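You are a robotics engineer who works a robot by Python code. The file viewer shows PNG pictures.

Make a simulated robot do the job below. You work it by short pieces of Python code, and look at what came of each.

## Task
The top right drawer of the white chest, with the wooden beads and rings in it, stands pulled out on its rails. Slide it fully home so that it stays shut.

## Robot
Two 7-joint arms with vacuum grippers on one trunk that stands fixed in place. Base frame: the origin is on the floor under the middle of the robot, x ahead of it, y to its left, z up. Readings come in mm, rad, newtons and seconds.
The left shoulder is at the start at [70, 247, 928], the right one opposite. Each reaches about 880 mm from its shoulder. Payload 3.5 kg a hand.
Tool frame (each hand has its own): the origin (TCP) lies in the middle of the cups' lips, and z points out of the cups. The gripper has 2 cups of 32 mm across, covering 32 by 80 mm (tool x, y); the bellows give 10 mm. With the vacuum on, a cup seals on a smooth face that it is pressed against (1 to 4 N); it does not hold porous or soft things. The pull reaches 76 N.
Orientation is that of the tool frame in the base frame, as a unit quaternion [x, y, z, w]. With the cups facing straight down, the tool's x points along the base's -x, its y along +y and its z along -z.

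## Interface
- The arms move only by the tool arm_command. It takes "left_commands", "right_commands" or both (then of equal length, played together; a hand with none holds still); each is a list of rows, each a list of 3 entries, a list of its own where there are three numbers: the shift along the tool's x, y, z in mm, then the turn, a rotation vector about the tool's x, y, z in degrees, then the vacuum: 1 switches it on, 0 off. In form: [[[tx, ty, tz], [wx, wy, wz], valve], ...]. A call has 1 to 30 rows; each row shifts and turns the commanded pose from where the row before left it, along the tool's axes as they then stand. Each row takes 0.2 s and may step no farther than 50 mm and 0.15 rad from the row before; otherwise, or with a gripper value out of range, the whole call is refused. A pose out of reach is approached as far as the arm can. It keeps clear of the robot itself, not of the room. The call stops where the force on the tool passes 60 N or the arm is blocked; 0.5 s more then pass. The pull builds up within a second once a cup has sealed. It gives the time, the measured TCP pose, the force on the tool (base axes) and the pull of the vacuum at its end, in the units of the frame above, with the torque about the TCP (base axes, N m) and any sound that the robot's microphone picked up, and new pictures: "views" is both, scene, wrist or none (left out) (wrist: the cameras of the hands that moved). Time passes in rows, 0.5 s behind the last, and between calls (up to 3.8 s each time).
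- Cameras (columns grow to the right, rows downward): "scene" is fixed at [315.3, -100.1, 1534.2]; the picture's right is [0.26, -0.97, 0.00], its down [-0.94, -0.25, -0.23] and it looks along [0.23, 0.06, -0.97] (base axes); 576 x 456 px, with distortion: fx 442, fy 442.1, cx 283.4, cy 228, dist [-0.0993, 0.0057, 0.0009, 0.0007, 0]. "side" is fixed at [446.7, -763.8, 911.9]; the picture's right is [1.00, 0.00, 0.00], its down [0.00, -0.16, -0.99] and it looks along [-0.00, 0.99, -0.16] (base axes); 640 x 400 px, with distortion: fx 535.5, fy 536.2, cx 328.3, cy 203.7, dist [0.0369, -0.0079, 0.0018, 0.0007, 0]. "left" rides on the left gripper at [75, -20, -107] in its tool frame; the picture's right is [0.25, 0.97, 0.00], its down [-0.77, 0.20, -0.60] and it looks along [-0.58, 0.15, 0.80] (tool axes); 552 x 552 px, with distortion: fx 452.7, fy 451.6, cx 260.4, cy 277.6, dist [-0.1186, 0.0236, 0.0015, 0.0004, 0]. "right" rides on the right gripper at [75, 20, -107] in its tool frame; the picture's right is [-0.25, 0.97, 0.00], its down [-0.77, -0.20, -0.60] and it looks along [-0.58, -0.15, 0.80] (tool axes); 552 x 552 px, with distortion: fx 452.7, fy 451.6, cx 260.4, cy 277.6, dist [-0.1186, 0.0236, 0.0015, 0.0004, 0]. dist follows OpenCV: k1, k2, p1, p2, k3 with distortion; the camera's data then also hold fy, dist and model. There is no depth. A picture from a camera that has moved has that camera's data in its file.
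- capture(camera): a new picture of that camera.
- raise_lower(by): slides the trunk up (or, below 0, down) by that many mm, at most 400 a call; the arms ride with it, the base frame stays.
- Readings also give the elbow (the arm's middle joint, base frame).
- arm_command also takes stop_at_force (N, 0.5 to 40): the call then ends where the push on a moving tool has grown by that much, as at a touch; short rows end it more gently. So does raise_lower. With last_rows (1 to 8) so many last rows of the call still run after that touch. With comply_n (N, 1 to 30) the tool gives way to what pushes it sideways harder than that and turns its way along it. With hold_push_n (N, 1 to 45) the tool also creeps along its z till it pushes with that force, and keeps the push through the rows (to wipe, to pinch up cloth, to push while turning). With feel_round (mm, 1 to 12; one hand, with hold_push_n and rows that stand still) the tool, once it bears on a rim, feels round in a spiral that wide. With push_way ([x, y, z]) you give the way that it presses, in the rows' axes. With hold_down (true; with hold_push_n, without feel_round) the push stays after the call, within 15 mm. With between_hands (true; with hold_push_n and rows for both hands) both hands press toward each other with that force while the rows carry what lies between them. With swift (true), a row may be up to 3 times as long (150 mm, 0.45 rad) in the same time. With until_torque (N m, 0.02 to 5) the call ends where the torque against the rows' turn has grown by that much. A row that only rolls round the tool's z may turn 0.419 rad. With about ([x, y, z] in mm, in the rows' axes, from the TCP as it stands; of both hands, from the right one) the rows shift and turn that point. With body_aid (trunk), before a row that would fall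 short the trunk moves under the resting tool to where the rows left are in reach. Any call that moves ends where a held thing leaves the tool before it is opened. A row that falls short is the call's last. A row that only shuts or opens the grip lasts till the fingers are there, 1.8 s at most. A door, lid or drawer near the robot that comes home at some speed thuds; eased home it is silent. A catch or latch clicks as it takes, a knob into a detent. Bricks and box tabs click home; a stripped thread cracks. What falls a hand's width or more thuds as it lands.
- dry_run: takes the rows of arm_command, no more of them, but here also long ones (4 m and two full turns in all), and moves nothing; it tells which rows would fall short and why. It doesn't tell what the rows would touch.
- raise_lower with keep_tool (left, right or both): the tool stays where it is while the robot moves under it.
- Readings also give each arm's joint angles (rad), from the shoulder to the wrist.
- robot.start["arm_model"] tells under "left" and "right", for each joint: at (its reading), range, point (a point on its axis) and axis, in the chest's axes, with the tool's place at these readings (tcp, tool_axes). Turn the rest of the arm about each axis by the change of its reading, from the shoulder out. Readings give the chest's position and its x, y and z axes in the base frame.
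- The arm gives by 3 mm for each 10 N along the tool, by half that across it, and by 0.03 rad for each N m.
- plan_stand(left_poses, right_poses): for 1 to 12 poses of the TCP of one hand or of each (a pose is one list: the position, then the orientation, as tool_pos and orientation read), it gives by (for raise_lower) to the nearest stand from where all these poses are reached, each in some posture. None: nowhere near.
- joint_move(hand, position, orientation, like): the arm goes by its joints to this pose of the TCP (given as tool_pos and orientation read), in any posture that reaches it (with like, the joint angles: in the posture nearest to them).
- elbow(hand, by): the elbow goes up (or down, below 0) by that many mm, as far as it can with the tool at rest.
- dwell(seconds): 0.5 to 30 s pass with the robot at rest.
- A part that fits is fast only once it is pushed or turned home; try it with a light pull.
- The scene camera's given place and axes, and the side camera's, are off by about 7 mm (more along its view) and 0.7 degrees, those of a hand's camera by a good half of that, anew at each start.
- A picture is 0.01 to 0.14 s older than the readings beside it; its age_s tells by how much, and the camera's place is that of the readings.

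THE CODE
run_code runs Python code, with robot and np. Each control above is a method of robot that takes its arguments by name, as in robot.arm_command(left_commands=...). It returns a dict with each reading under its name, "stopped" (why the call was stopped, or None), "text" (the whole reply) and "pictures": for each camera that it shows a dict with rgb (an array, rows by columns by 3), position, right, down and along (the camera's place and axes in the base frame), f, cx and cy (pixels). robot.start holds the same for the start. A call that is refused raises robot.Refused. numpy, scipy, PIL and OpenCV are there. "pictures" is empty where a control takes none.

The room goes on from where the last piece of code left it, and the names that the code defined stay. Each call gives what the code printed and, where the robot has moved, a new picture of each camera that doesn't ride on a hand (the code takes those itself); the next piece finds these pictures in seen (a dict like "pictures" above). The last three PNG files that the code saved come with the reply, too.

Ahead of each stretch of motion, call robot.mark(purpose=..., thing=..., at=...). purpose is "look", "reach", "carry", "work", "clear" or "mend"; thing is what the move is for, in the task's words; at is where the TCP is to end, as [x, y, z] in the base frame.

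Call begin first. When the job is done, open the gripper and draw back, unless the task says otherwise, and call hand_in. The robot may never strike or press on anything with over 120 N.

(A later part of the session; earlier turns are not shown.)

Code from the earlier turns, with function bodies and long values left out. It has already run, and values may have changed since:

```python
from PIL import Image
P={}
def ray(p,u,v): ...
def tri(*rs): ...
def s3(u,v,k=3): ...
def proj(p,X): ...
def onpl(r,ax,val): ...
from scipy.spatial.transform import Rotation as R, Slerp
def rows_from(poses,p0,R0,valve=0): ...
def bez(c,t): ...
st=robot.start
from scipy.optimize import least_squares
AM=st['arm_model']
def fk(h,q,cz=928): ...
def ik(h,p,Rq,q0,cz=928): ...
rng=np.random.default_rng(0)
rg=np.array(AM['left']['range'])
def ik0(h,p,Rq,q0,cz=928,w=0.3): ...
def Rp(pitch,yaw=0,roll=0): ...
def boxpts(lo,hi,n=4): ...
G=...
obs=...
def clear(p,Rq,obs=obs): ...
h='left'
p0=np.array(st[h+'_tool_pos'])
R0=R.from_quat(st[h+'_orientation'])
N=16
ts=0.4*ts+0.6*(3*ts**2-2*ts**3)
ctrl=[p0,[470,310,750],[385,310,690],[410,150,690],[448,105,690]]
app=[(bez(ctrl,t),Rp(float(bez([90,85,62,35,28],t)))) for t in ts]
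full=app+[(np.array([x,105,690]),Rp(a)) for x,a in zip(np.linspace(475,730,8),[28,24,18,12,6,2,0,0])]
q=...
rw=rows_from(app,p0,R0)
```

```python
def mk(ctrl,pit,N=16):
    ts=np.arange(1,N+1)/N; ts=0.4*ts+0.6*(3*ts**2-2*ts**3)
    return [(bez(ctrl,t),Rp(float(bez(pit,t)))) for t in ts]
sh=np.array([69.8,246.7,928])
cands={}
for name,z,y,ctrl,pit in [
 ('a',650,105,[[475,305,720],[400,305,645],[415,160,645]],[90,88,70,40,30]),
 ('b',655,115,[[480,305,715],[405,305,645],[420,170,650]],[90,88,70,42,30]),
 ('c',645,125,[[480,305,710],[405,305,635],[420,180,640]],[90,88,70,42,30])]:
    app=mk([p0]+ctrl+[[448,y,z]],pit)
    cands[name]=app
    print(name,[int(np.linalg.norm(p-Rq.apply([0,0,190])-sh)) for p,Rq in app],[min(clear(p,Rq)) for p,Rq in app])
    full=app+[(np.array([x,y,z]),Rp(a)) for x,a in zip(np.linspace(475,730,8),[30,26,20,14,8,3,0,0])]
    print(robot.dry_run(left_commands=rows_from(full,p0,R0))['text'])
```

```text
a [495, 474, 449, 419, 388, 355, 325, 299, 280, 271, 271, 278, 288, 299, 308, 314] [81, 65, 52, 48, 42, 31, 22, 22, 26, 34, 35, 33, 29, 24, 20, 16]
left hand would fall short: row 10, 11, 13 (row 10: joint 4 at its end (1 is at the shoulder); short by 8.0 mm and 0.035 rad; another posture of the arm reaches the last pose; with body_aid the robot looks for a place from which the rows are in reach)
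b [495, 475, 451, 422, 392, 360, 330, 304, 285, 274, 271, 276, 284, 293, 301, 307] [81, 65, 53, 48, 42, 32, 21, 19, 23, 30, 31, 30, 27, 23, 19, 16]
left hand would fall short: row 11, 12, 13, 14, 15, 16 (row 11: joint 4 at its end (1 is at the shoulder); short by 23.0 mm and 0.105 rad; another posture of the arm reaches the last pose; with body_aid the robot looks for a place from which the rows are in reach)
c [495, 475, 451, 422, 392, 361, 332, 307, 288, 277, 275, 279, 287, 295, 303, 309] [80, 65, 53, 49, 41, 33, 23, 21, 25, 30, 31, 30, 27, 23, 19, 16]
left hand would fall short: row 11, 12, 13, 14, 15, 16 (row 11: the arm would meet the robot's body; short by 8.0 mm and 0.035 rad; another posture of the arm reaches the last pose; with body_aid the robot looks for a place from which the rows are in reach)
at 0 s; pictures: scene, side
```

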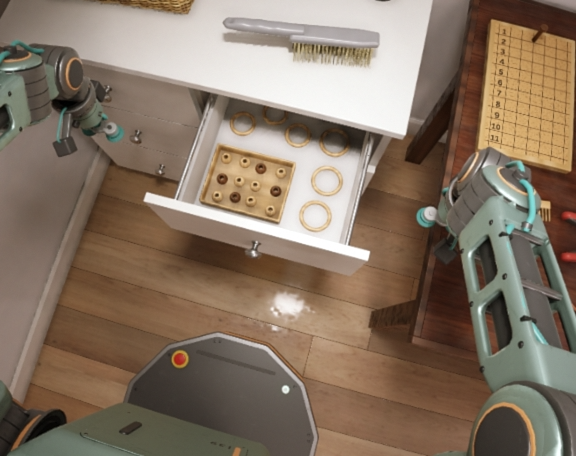

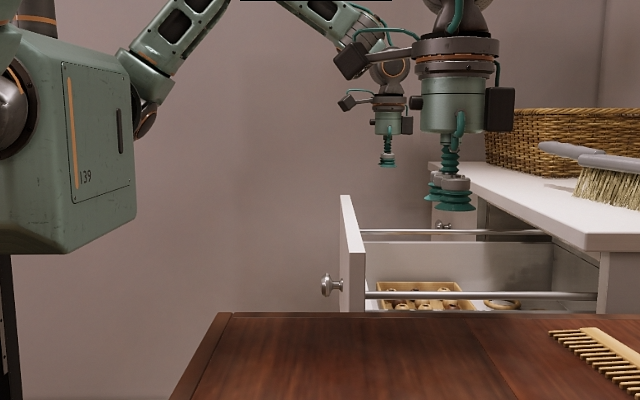

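```python
from scipy.optimize import minimize
obs[0]=([472,-210,560],[490,210,769])
def clr(p,Rq):
    X=Rq.apply(G)+p
    return min(np.linalg.norm(np.maximum(np.maximum(np.array(lo)-X,X-np.array(hi)),0),axis=1).min() for lo,hi in obs[:3])
qs=np.array(AM['left']['at'])
res={}
for (y,z,pit) in [(95,650,30),(95,635,25),(85,680,30)]:
    pe=np.array([442,y,z])
    qe,e=ik0('left',pe,Rp(pit),np.array([1.8,0.1,0.55,2.4,0,1.8,0]))
    T=np.linspace(0,1,19)[1:]
    def path(v): return [bez([qs,v[:7],v[7:14],v[14:],qe],t) for t in T]
    def f(v):
        Q=np.array(path(v));F=[fk('left',q) for q in Q]
        Pp=np.array([a[0] for a in F])
        r=[np.diff(np.vstack([qs,Q]),axis=0).ravel()*3,np.diff(np.vstack([p0,Pp]),axis=0).ravel()/40,
           np.maximum(Q[:,3]-2.46,0)*60,np.maximum(-0.05-Q[:,1],0)*20,np.maximum(Q[:,5]-1.92,0)*30,
           [max(22-clr(a[0],a[1]),0)/3 for a in F]]
        return np.concatenate(r)
    v0=np.r_[[2.6,.05,-.1,2.3,0,-.2,-.1],[2.3,.05,-.1,2.55,0,.9,-.1],[1.85,.1,.1,2.5,0,1.7,-.1]]
    s=least_squares(f,v0,max_nfev=30)
    print(y,z,pit,qe.round(2),round(e,2),round(s.cost,2))
    N=18;ts=np.arange(1,N+1)/N; ts=0.5*ts+0.5*(3*ts**2-2*ts**3)
    Q=[bez([qs,s.x[:7],s.x[7:14],s.x[14:],qe],t) for t in ts]
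    app=[fk('left',q)[:2] for q in Q];res[(y,z,pit)]=app
    for q,(p,Rq) in list(zip(Q,app))[1::2]: print('  ',p.round(),Rq.apply([0,0,1]).round(2),q.round(2),round(clr(p,Rq)))
    full=app+[(np.array([x,y,z]),Rp(a*pit/30)) for x,a in zip(np.linspace(475,730,8),[30,26,20,14,8,3,0,0])]
    print(robot.dry_run(left_commands=rows_from(full,p0,R0))['text'])
```

```text
95 650 30 [ 1.5   0.41  0.83  2.38 -0.38  1.8  -1.27] 0.0 6.07
   [552. 291. 793.] [ 0.07 -0.07 -1.  ] [ 2.56  0.11 -0.07  1.81 -0.03 -0.68 -0.19] 65
   [526. 291. 760.] [ 0.17 -0.12 -0.98] [ 2.57  0.18 -0.07  1.99 -0.04 -0.42 -0.33] 46
   [494. 290. 720.] [ 0.28 -0.16 -0.95] [ 2.55  0.26 -0.08  2.16 -0.05 -0.12 -0.49] 39
   [464. 274. 676.] [ 0.39 -0.19 -0.9 ] [ 2.45  0.34 -0.06  2.31 -0.08  0.24 -0.64] 23
   [442. 238. 642.] [ 0.52 -0.22 -0.83] [ 2.27  0.42  0.04  2.41 -0.13  0.62 -0.77] 25
   [431. 192. 624.] [ 0.65 -0.23 -0.72] [ 2.03  0.47  0.22  2.46 -0.21  1.01 -0.88] 23
   [431. 151. 625.] [ 0.76 -0.18 -0.62] [ 1.8   0.48  0.45  2.46 -0.29  1.35 -1.  ] 23
   [437. 119. 636.] [ 0.84 -0.08 -0.54] [ 1.61  0.46  0.67  2.42 -0.35  1.62 -1.13] 24
   [442.  95. 650.] [ 0.87 -0.   -0.5 ] [ 1.5   0.41  0.83  2.38 -0.38  1.8  -1.27] 22
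every row is in reach
95 635 25 [ 1.53  0.32  0.75  2.33 -0.19  1.84 -0.98] 0.0 5.86
   [550. 294. 795.] [ 0.08 -0.01 -1.  ] [ 2.57  0.07 -0.08  1.83 -0.01 -0.66 -0.16] 66
   [521. 294. 757.] [ 0.18 -0.01 -0.98] [ 2.58  0.09 -0.08  2.02  0.   -0.37 -0.24] 47
   [488. 291. 711.] [ 0.3  -0.   -0.95] [ 2.53  0.12 -0.07  2.21  0.02 -0.01 -0.32] 32
   [459. 275. 668.] [ 0.43 -0.02 -0.9 ] [ 2.41  0.16 -0.03  2.36  0.02  0.39 -0.4 ] 24
   [440. 239. 636.] [ 0.57 -0.08 -0.82] [ 2.23  0.21  0.07  2.44 -0.01  0.8  -0.49] 25
   [433. 191. 620.] [ 0.71 -0.14 -0.69] [ 2.02  0.27  0.22  2.46 -0.05  1.18 -0.59] 24
   [433. 149. 619.] [ 0.82 -0.14 -0.56] [ 1.81  0.31  0.41  2.43 -0.11  1.49 -0.71] 23
   [437. 117. 626.] [ 0.88 -0.07 -0.47] [ 1.64  0.32  0.6   2.38 -0.16  1.71 -0.85] 24
   [442.  95. 635.] [ 0.91 -0.   -0.42] [ 1.53  0.32  0.75  2.33 -0.19  1.84 -0.98] 23
every row is in reach
85 680 30 [ 1.52  0.4   0.88  2.41 -0.5   1.85 -1.42] 0.0 6.6
   [550. 291. 793.] [ 0.07 -0.07 -0.99] [ 2.56  0.11 -0.08  1.82 -0.04 -0.67 -0.2 ] 64
   [520. 291. 759.] [ 0.16 -0.15 -0.98] [ 2.58  0.19 -0.09  2.   -0.07 -0.42 -0.34] 45
   [484. 286. 717.] [ 0.27 -0.21 -0.94] [ 2.55  0.28 -0.11  2.19 -0.11 -0.12 -0.5 ] 34
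   [452. 261. 673.] [ 0.38 -0.27 -0.89] [ 2.44  0.37 -0.09  2.33 -0.17  0.23 -0.64] 21
   [434. 218. 640.] [ 0.51 -0.31 -0.8 ] [ 2.23  0.45  0.03  2.43 -0.25  0.61 -0.78] 26
   [429. 169. 627.] [ 0.65 -0.3  -0.7 ] [ 1.98  0.49  0.25  2.46 -0.34  1.   -0.92] 21
   [434. 130. 635.] [ 0.77 -0.21 -0.6 ] [ 1.75  0.49  0.5   2.46 -0.42  1.36 -1.08] 22
   [439. 104. 656.] [ 0.84 -0.09 -0.54] [ 1.59  0.45  0.73  2.43 -0.48  1.66 -1.26] 22
   [442.  85. 680.] [ 0.87 -0.   -0.5 ] [ 1.52  0.4   0.88  2.41 -0.5   1.85 -1.42] 22
every row is in reach
at 0 s; pictures: scene, side
```

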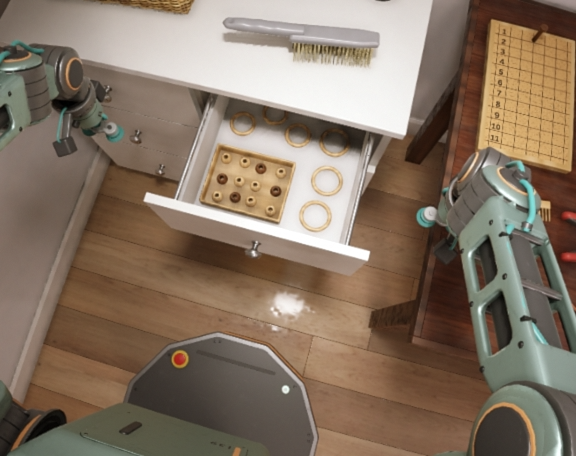

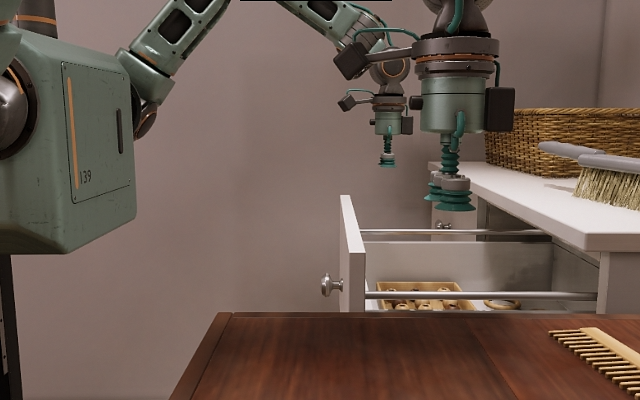

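```python
for c in ['scene','side']:
    for h in ['left','right']:
        p=np.array(st[h+'_tool_pos'])
        print(c,h,((proj(P[c],[p+[0,-24,0],p+[0,24,0]])+.5)*3-.5).round().tolist())
app=res[(95,635,25)]
rw=rows_from(app,p0,R0)
print([ (round(np.linalg.norm(r[0])),round(float(np.linalg.norm(r[1])),1)) for r in rw])
print([round(clr(*a)) for a in app])
```

```text
scene left [[358.0, 407.0], [286.0, 389.0]]
scene right [[1376.0, 679.0], [1292.0, 657.0]]
side left [[1180.0, 492.0], [1171.0, 485.0]]
side right [[1388.0, 616.0], [1348.0, 589.0]]
[(14, 2.5), (18, 3.0), (22, 3.3), (26, 3.6), (28, 3.8), (29, 4.1), (28, 4.3), (27, 4.6), (26, 5.0), (26, 5.3), (26, 5.6), (25, 5.7), (23, 5.7), (20, 5.3), (17, 4.7), (15, 3.9), (13, 3.0), (11, 2.1)]
[81, 66, 53, 47, 44, 32, 25, 24, 22, 25, 25, 24, 22, 23, 24, 24, 24, 23]
at 0 s; pictures: none, as the robot has not moved
```

```python
app2=[(p+np.array([6,0,0])*min(1,(i+1)/18)**2,Rq) for i,(p,Rq) in enumerate(app)]
rw=rows_from(app2,p0,R0)
d=robot.dry_run(left_commands=rw)['text'];print(d)
if 'every row' in d:
    robot.mark(purpose='reach',thing='top right drawer of the white chest',at=app2[-1][0].round().tolist())
    r=robot.arm_command(left_commands=rw,views='wrist')
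    print(r['text'])
    Image.fromarray(r['pictures']['left']['rgb']).resize((1104,1104),Image.LANCZOS).save('wr.png')
```

```text
every row is in reach
time: 4.1
left_tool_pos: [446.7, 94.5, 635.4]
left_orientation: [-0.002, 0.844, 0.001, 0.537]
left_wrist_force: [0.7, 0.0, 0.6]
left_wrist_torque: [0.04, -0.03, -0.01]
left_pull: 0.0
left_joint angles: [1.648, 0.168, 0.539, 2.321, -0.531, 1.834, -1.063]
left_elbow: [429.0, 292.5, 931.0]
right_tool_pos: [555.2, -309.3, 839.4]
right_orientation: [-0.001, 1.0, -0.001, 0.0]
right_wrist_force: [0.7, -0.1, 0.5]
right_wrist_torque: [-0.04, -0.04, -0.02]
right_pull: 0.0
right_joint angles: [2.599, 0.195, 0.086, 1.705, 0.332, -0.873, -0.286]
right_elbow: [278.6, -312.2, 1212.3]
left joints allow a turn about the tool's z of: [1.92, -3.142]
trunk travel left (down, up): [-424.0, 416.0]
chest position: [-0.7, -0.7, 928.0]
chest axes: [[1.0, 0.0, -0.0001], [0.0, 1.0, 0.0001], [0.0001, -0.0001, 1.0]]
at 4 s; pictures: scene, side, wr.png
```

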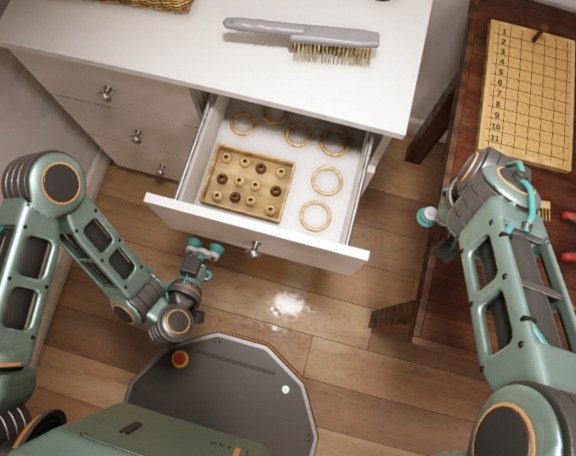

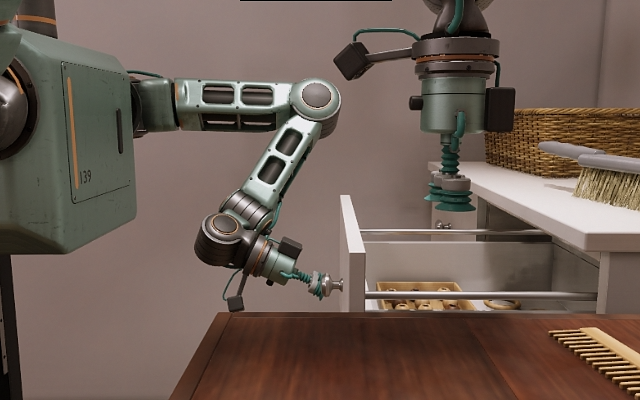

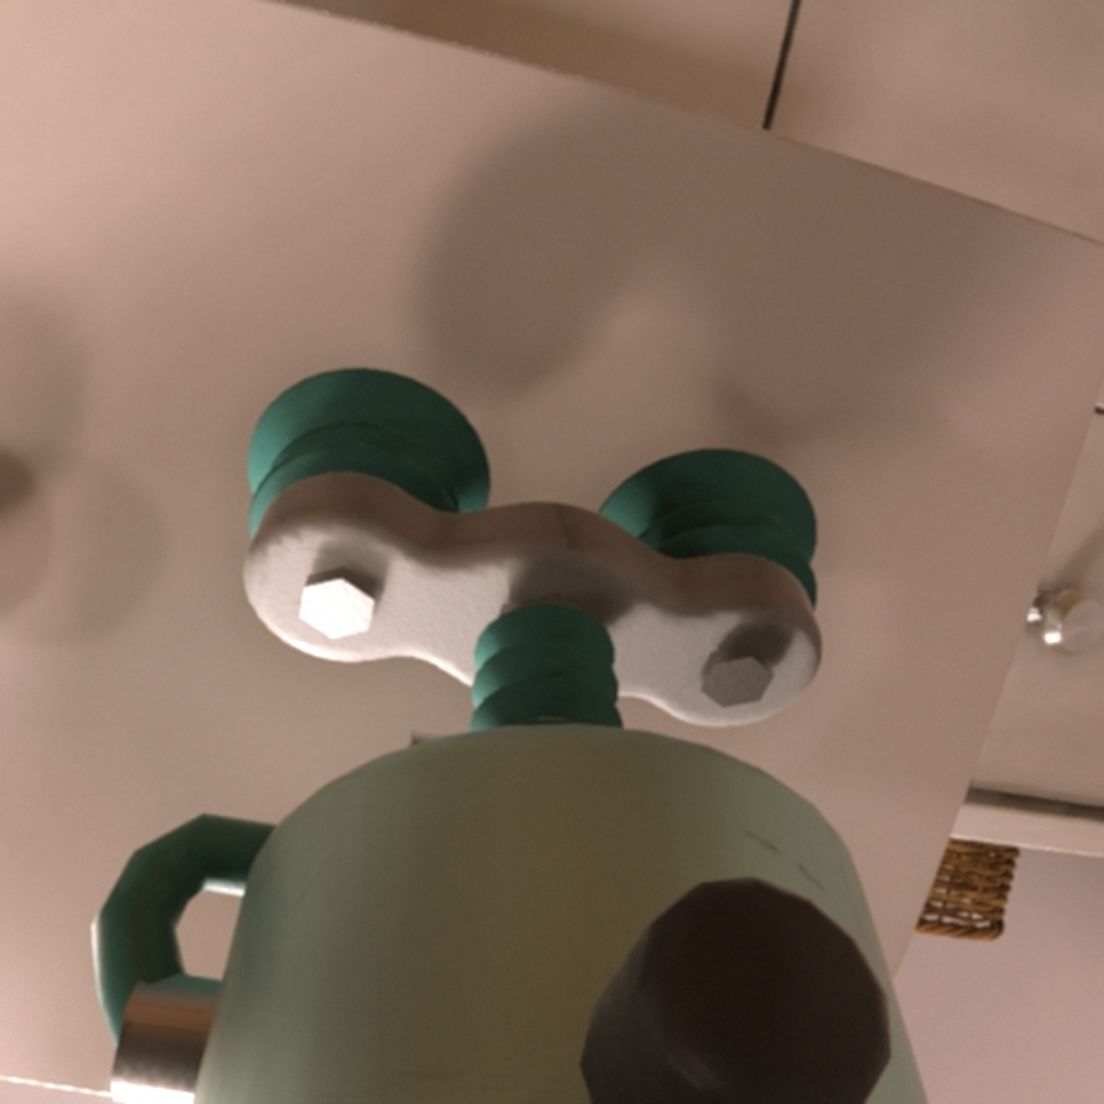

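```python
pc,Rc=app2[-1]
xs=np.r_[np.linspace(pc[0],716,23)[1:],716+2.5*np.arange(1,9)]
push=[]
for x in xs:
    u=np.clip((x-480)/(680-480),0,1);a=25*(1-(3*u*u-2*u**3))
    push.append((np.array([x,95,635+16*(np.cos(np.radians(25))-np.cos(np.radians(a)))]),Rp(a)))
rw=rows_from(push,pc,Rc)
d=robot.dry_run(left_commands=rw)['text'];print(d)
if 'every row' in d:
    robot.mark(purpose='work',thing='top right drawer of the white chest',at=[728,95,634])
    r=robot.arm_command(left_commands=rw,views='wrist',stop_at_force=22)
    print(r['text'])
    Image.fromarray(r['pictures']['left']['rgb']).resize((1104,1104),Image.LANCZOS).save('wr.png')
```

```text
every row is in reach
time: 16.9
left_tool_pos: [732.6, 96.2, 633.3]
left_orientation: [0.001, 0.706, 0.003, 0.708]
left_wrist_force: [-5.2, 2.3, -0.1]
left_wrist_torque: [0.02, -0.01, -0.09]
left_pull: 0.1
left_joint angles: [1.513, 0.124, 0.564, 1.323, -0.478, 1.278, -1.026]
left_elbow: [422.6, 273.3, 884.8]
right_tool_pos: [554.8, -309.2, 839.7]
right_orientation: [-0.001, 1.0, -0.001, 0.0]
right_wrist_force: [0.0, -0.1, 0.2]
right_wrist_torque: [-0.01, 0.01, -0.01]
right_pull: 0.0
right_joint angles: [2.597, 0.195, 0.086, 1.705, 0.332, -0.871, -0.286]
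right_elbow: [275.7, -314.4, 1214.3]
left joints allow a turn about the tool's z of: [3.665, -5.934]
trunk travel left (down, up): [-424.0, 416.0]
chest position: [-1.1, -0.2, 928.3]
chest axes: [[1.0, 0.0002, 0.0003], [-0.0002, 1.0, -0.0001], [-0.0003, 0.0001, 1.0]]
heard: click
at 17 s; pictures: scene, side, wr.png
```

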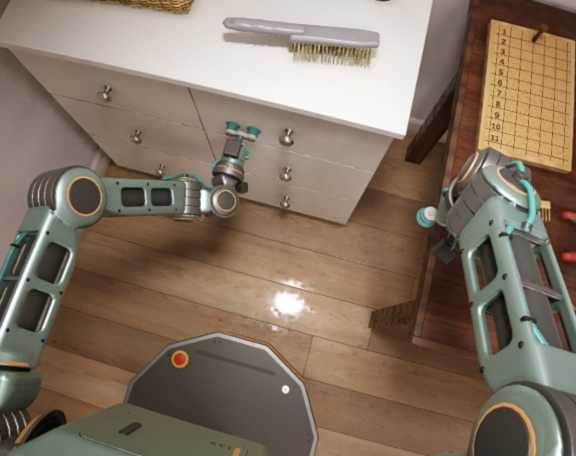

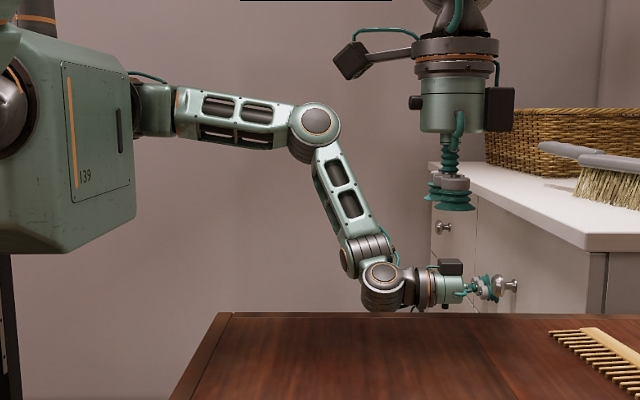

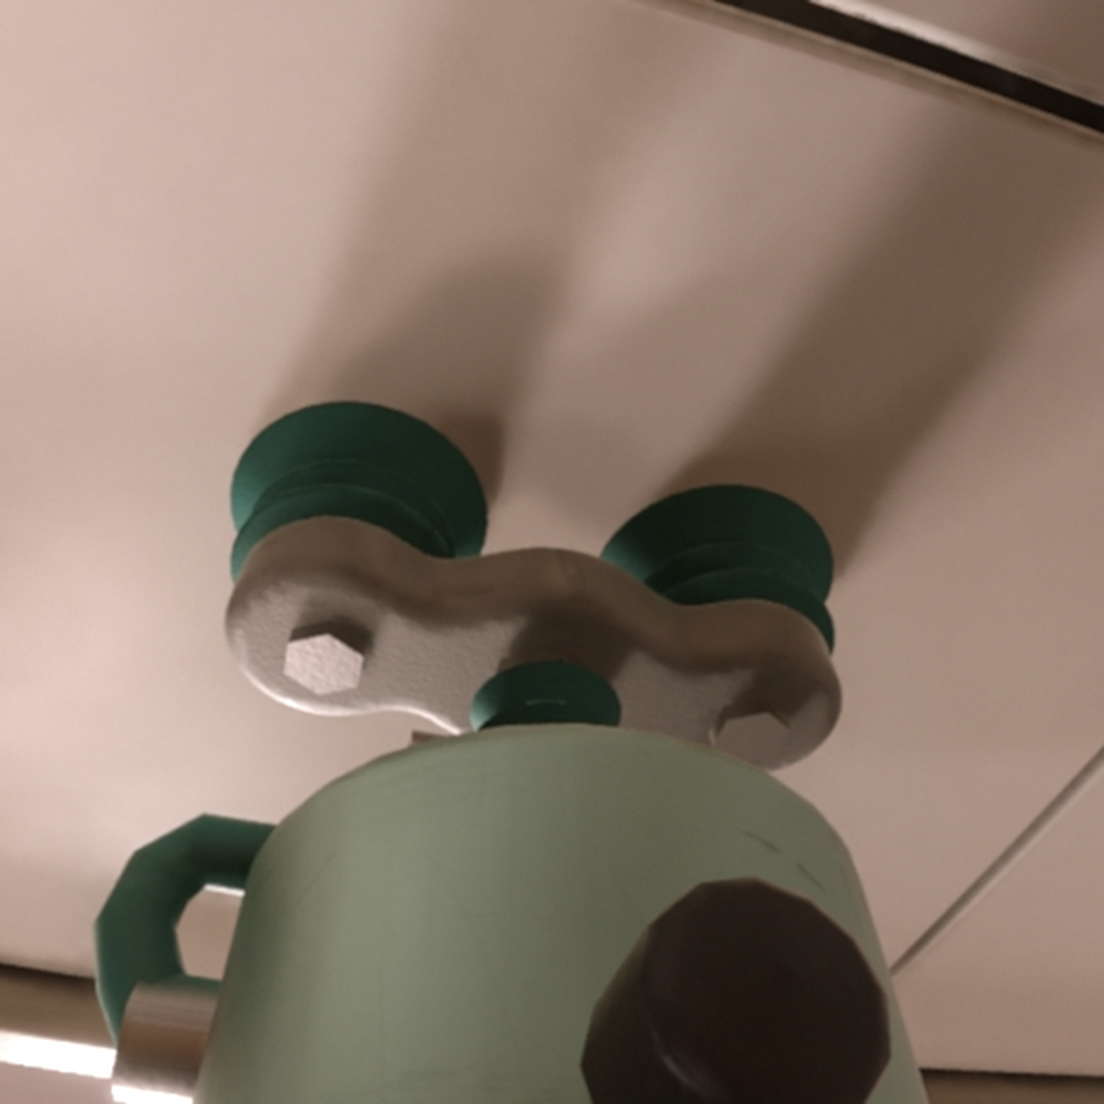

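```python
print(r['stopped'])
Image.fromarray(seen['scene']['rgb']).crop((130,60,430,250)).resize((1500,950),Image.LANCZOS).save('scene.png')
Image.fromarray(seen['side']['rgb']).crop((410,160,640,330)).resize((1380,1020),Image.LANCZOS).save('side.png')
```

```text
None
at 17 s; pictures: scene.png, side.png
```

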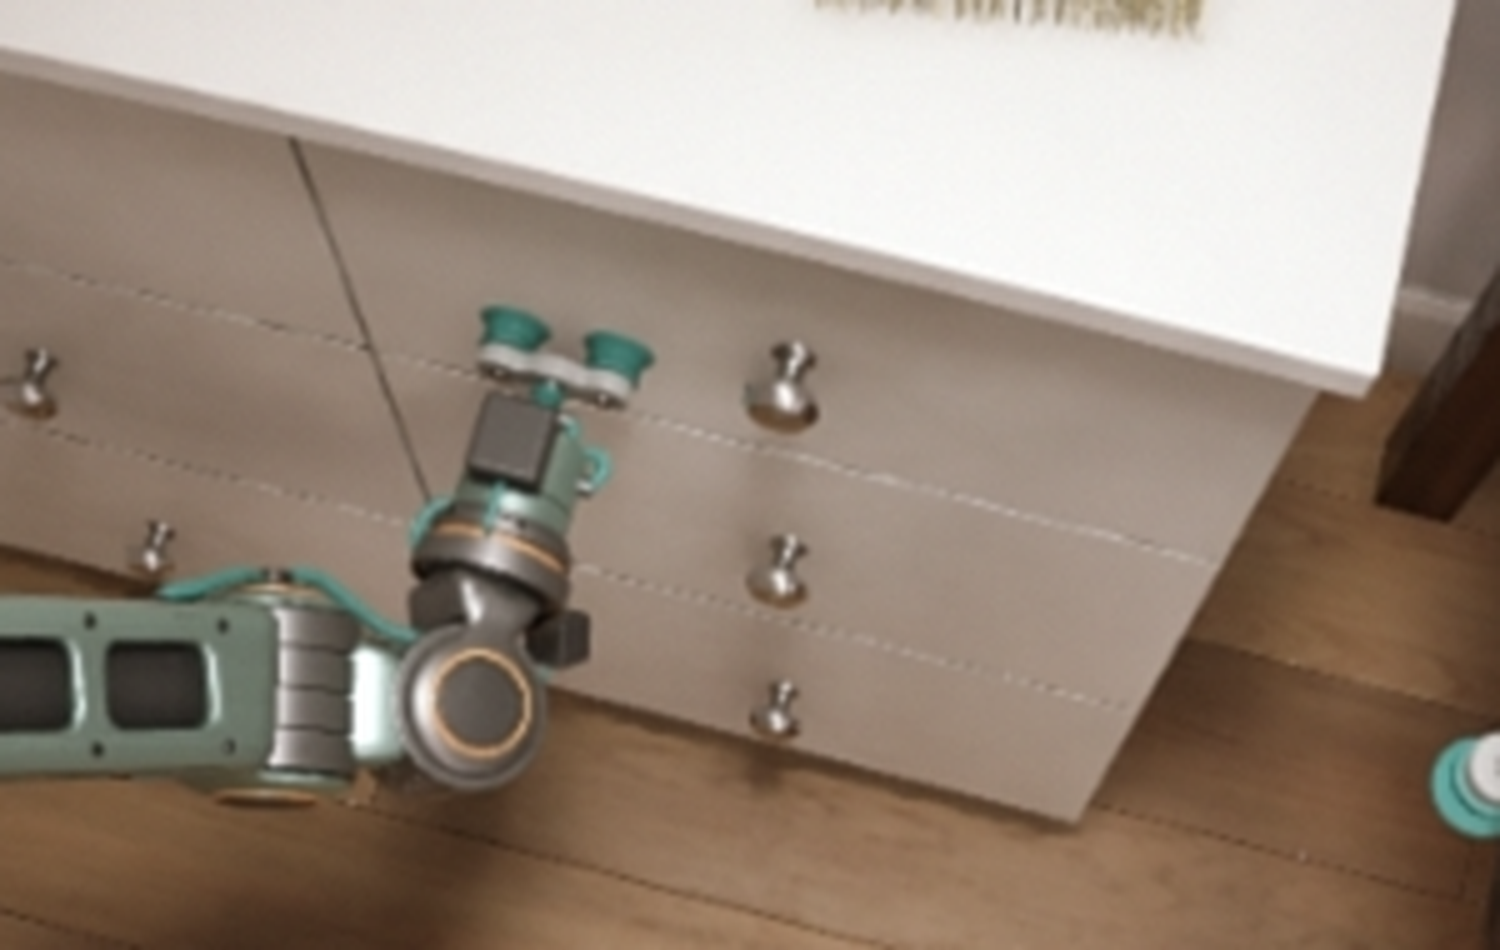

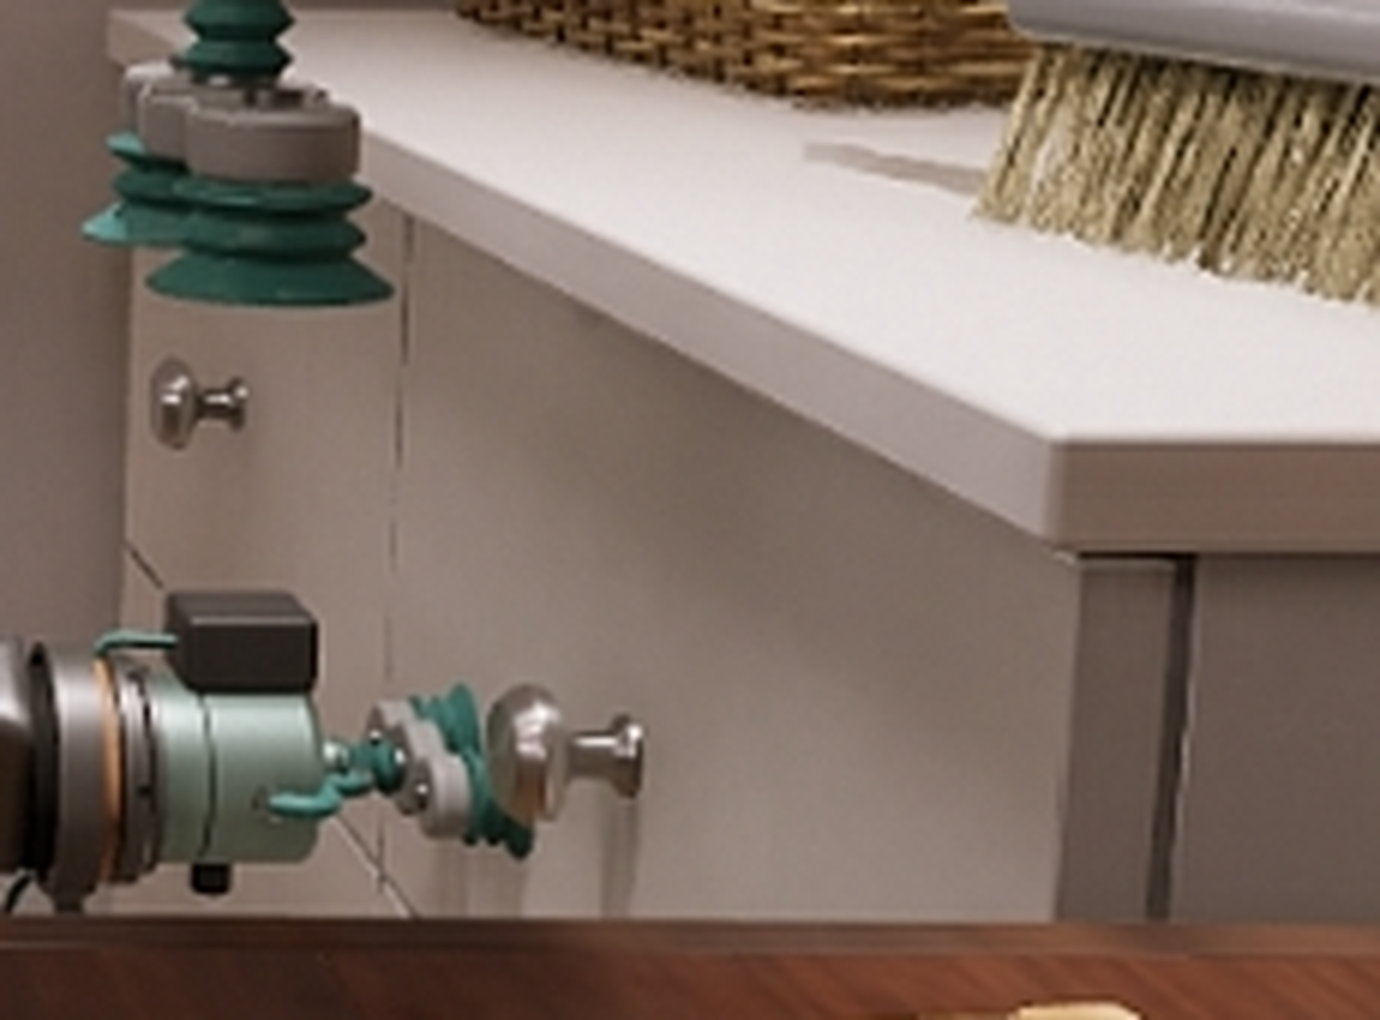

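```python
rw=[[[0,0,-s],[0,0,0],0] for s in [5,9,15,22,26,22,14,7]]
print(robot.dry_run(left_commands=rw)['text'])
robot.mark(purpose='clear',thing='top right drawer of the white chest',at=[616,95,634])
r=robot.arm_command(left_commands=rw,views='both')
print(r['text'])
Image.fromarray(r['pictures']['left']['rgb']).resize((1104,1104),Image.LANCZOS).save('wr.png')
Image.fromarray(robot.capture(camera='scene')['pictures']['scene']['rgb']).crop((130,60,430,250)).resize((1500,950),Image.LANCZOS).save('scene.png')
Image.fromarray(robot.capture(camera='side')['pictures']['side']['rgb']).crop((410,160,640,330)).resize((1380,1020),Image.LANCZOS).save('side.png')
```

```text
every row is in reach
time: 18.8
left_tool_pos: [614.5, 97.7, 633.8]
left_orientation: [0.001, 0.707, 0.003, 0.707]
left_wrist_force: [-0.8, 0.3, -0.7]
left_wrist_torque: [0.02, 0.01, 0.0]
left_pull: 0.0
left_joint angles: [1.665, -0.049, 0.258, 1.747, -0.637, 1.693, -0.89]
left_elbow: [429.4, 219.8, 931.4]
right_tool_pos: [555.2, -309.4, 839.3]
right_orientation: [-0.001, 1.0, -0.001, 0.0]
right_wrist_force: [-0.5, 0.0, -0.8]
right_wrist_torque: [-0.02, 0.01, 0.01]
right_pull: 0.0
right_joint angles: [2.597, 0.195, 0.086, 1.705, 0.332, -0.871, -0.286]
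right_elbow: [275.7, -314.4, 1214.3]
left joints allow a turn about the tool's z of: [2.967, -3.316]
trunk travel left (down, up): [-424.0, 416.0]
chest position: [-0.6, -0.5, 928.3]
chest axes: [[1.0, 0.0001, -0.0002], [-0.0001, 1.0, 0.0002], [0.0002, -0.0002, 1.0]]
at 19 s; pictures: scene, side, wr.png, scene.png, side.png
```

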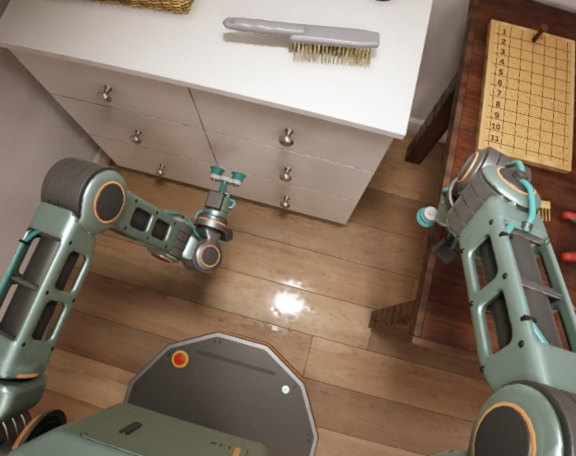

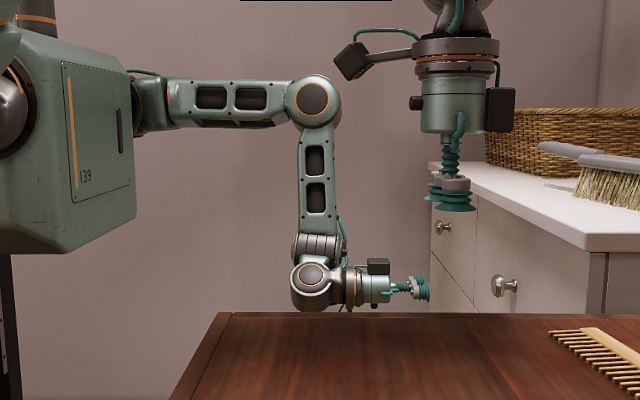

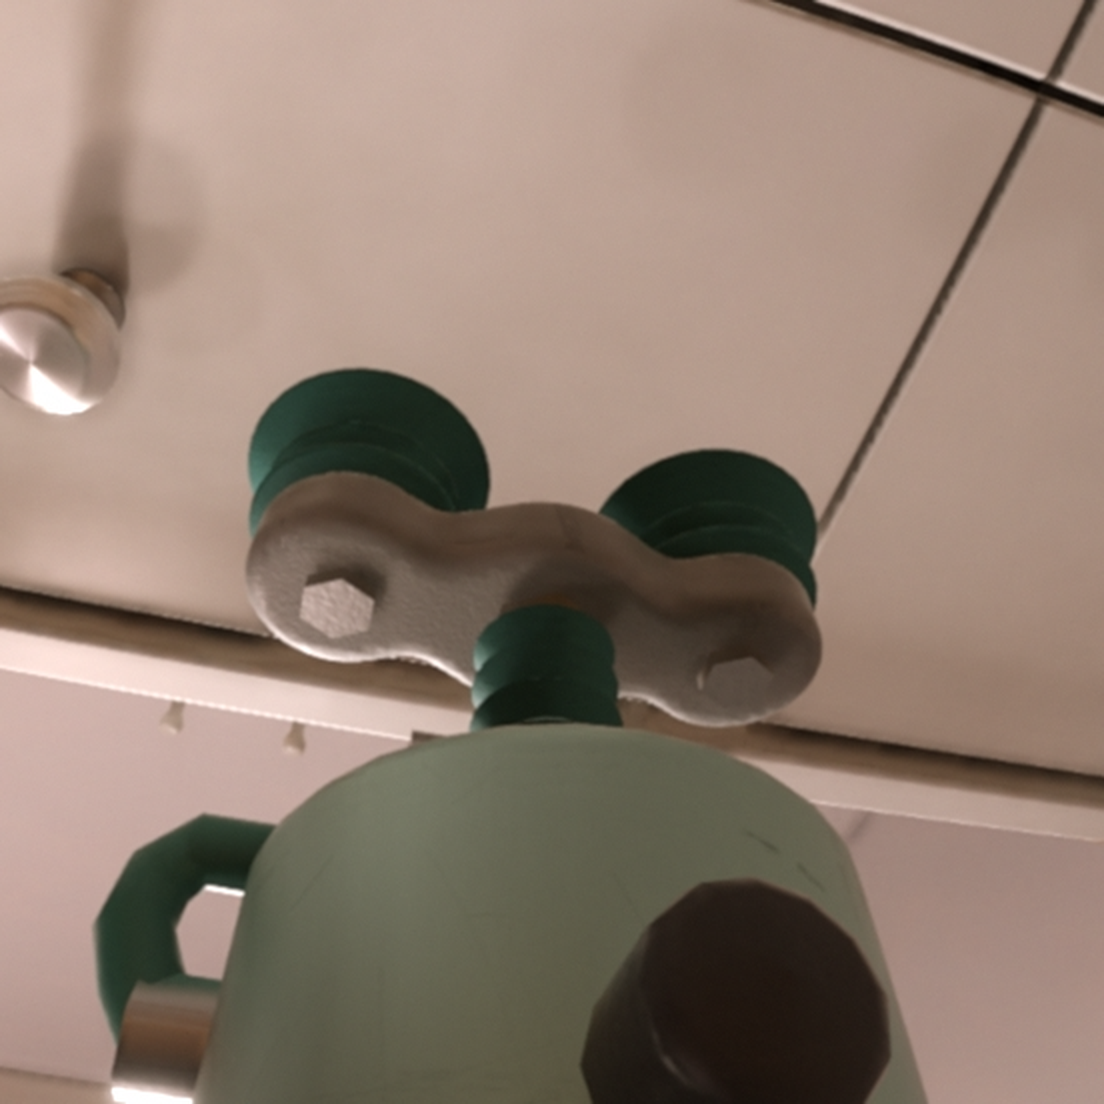

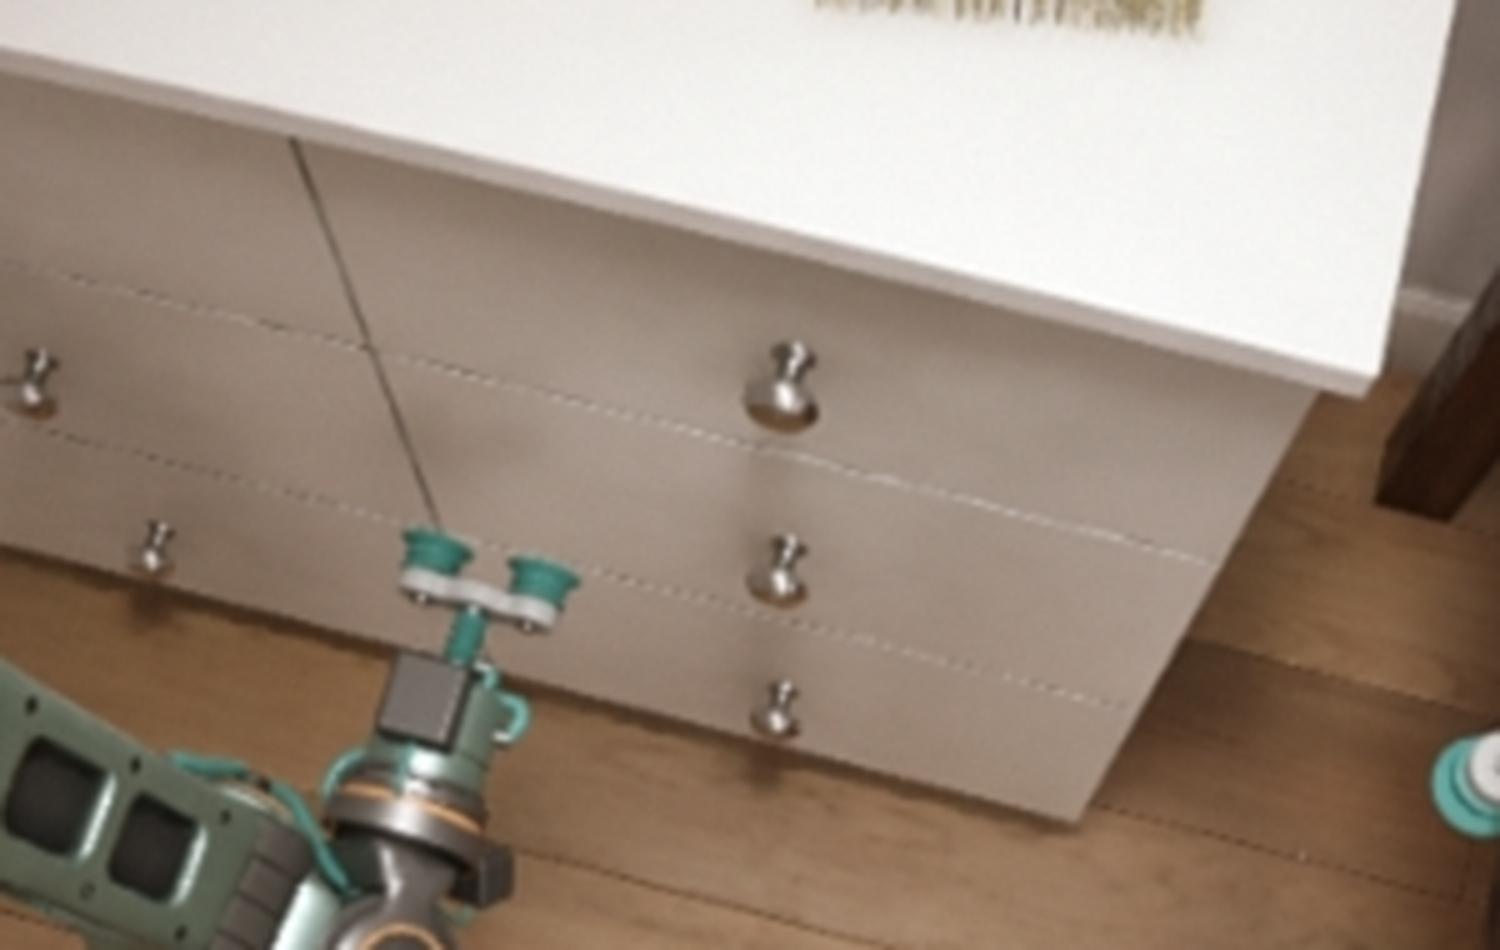

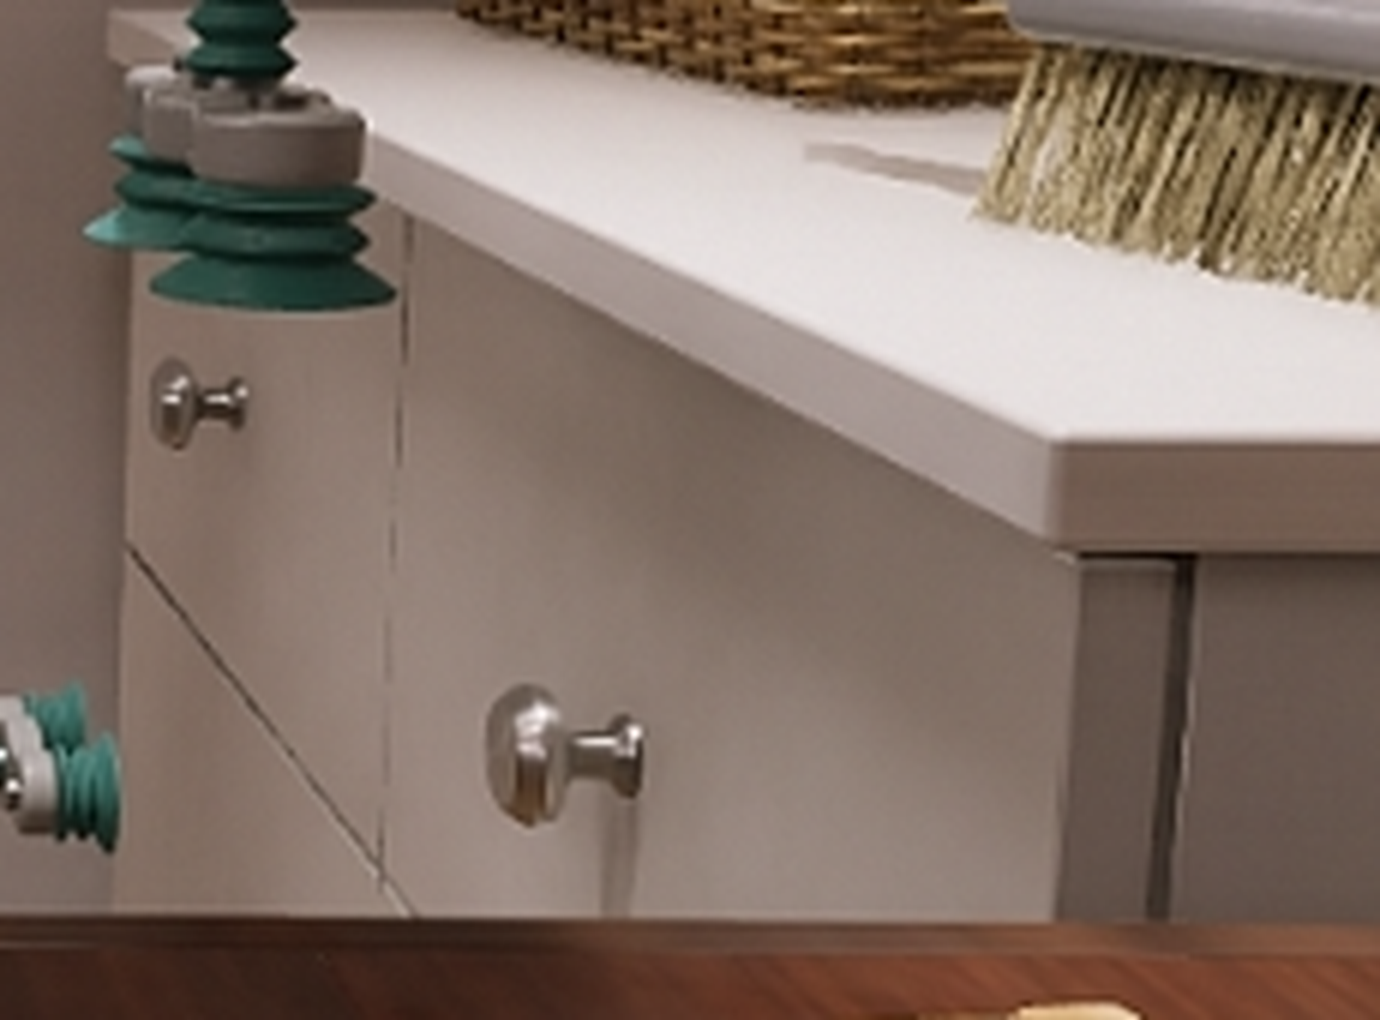

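Request:
hand_in()

```text
Handed in.
```

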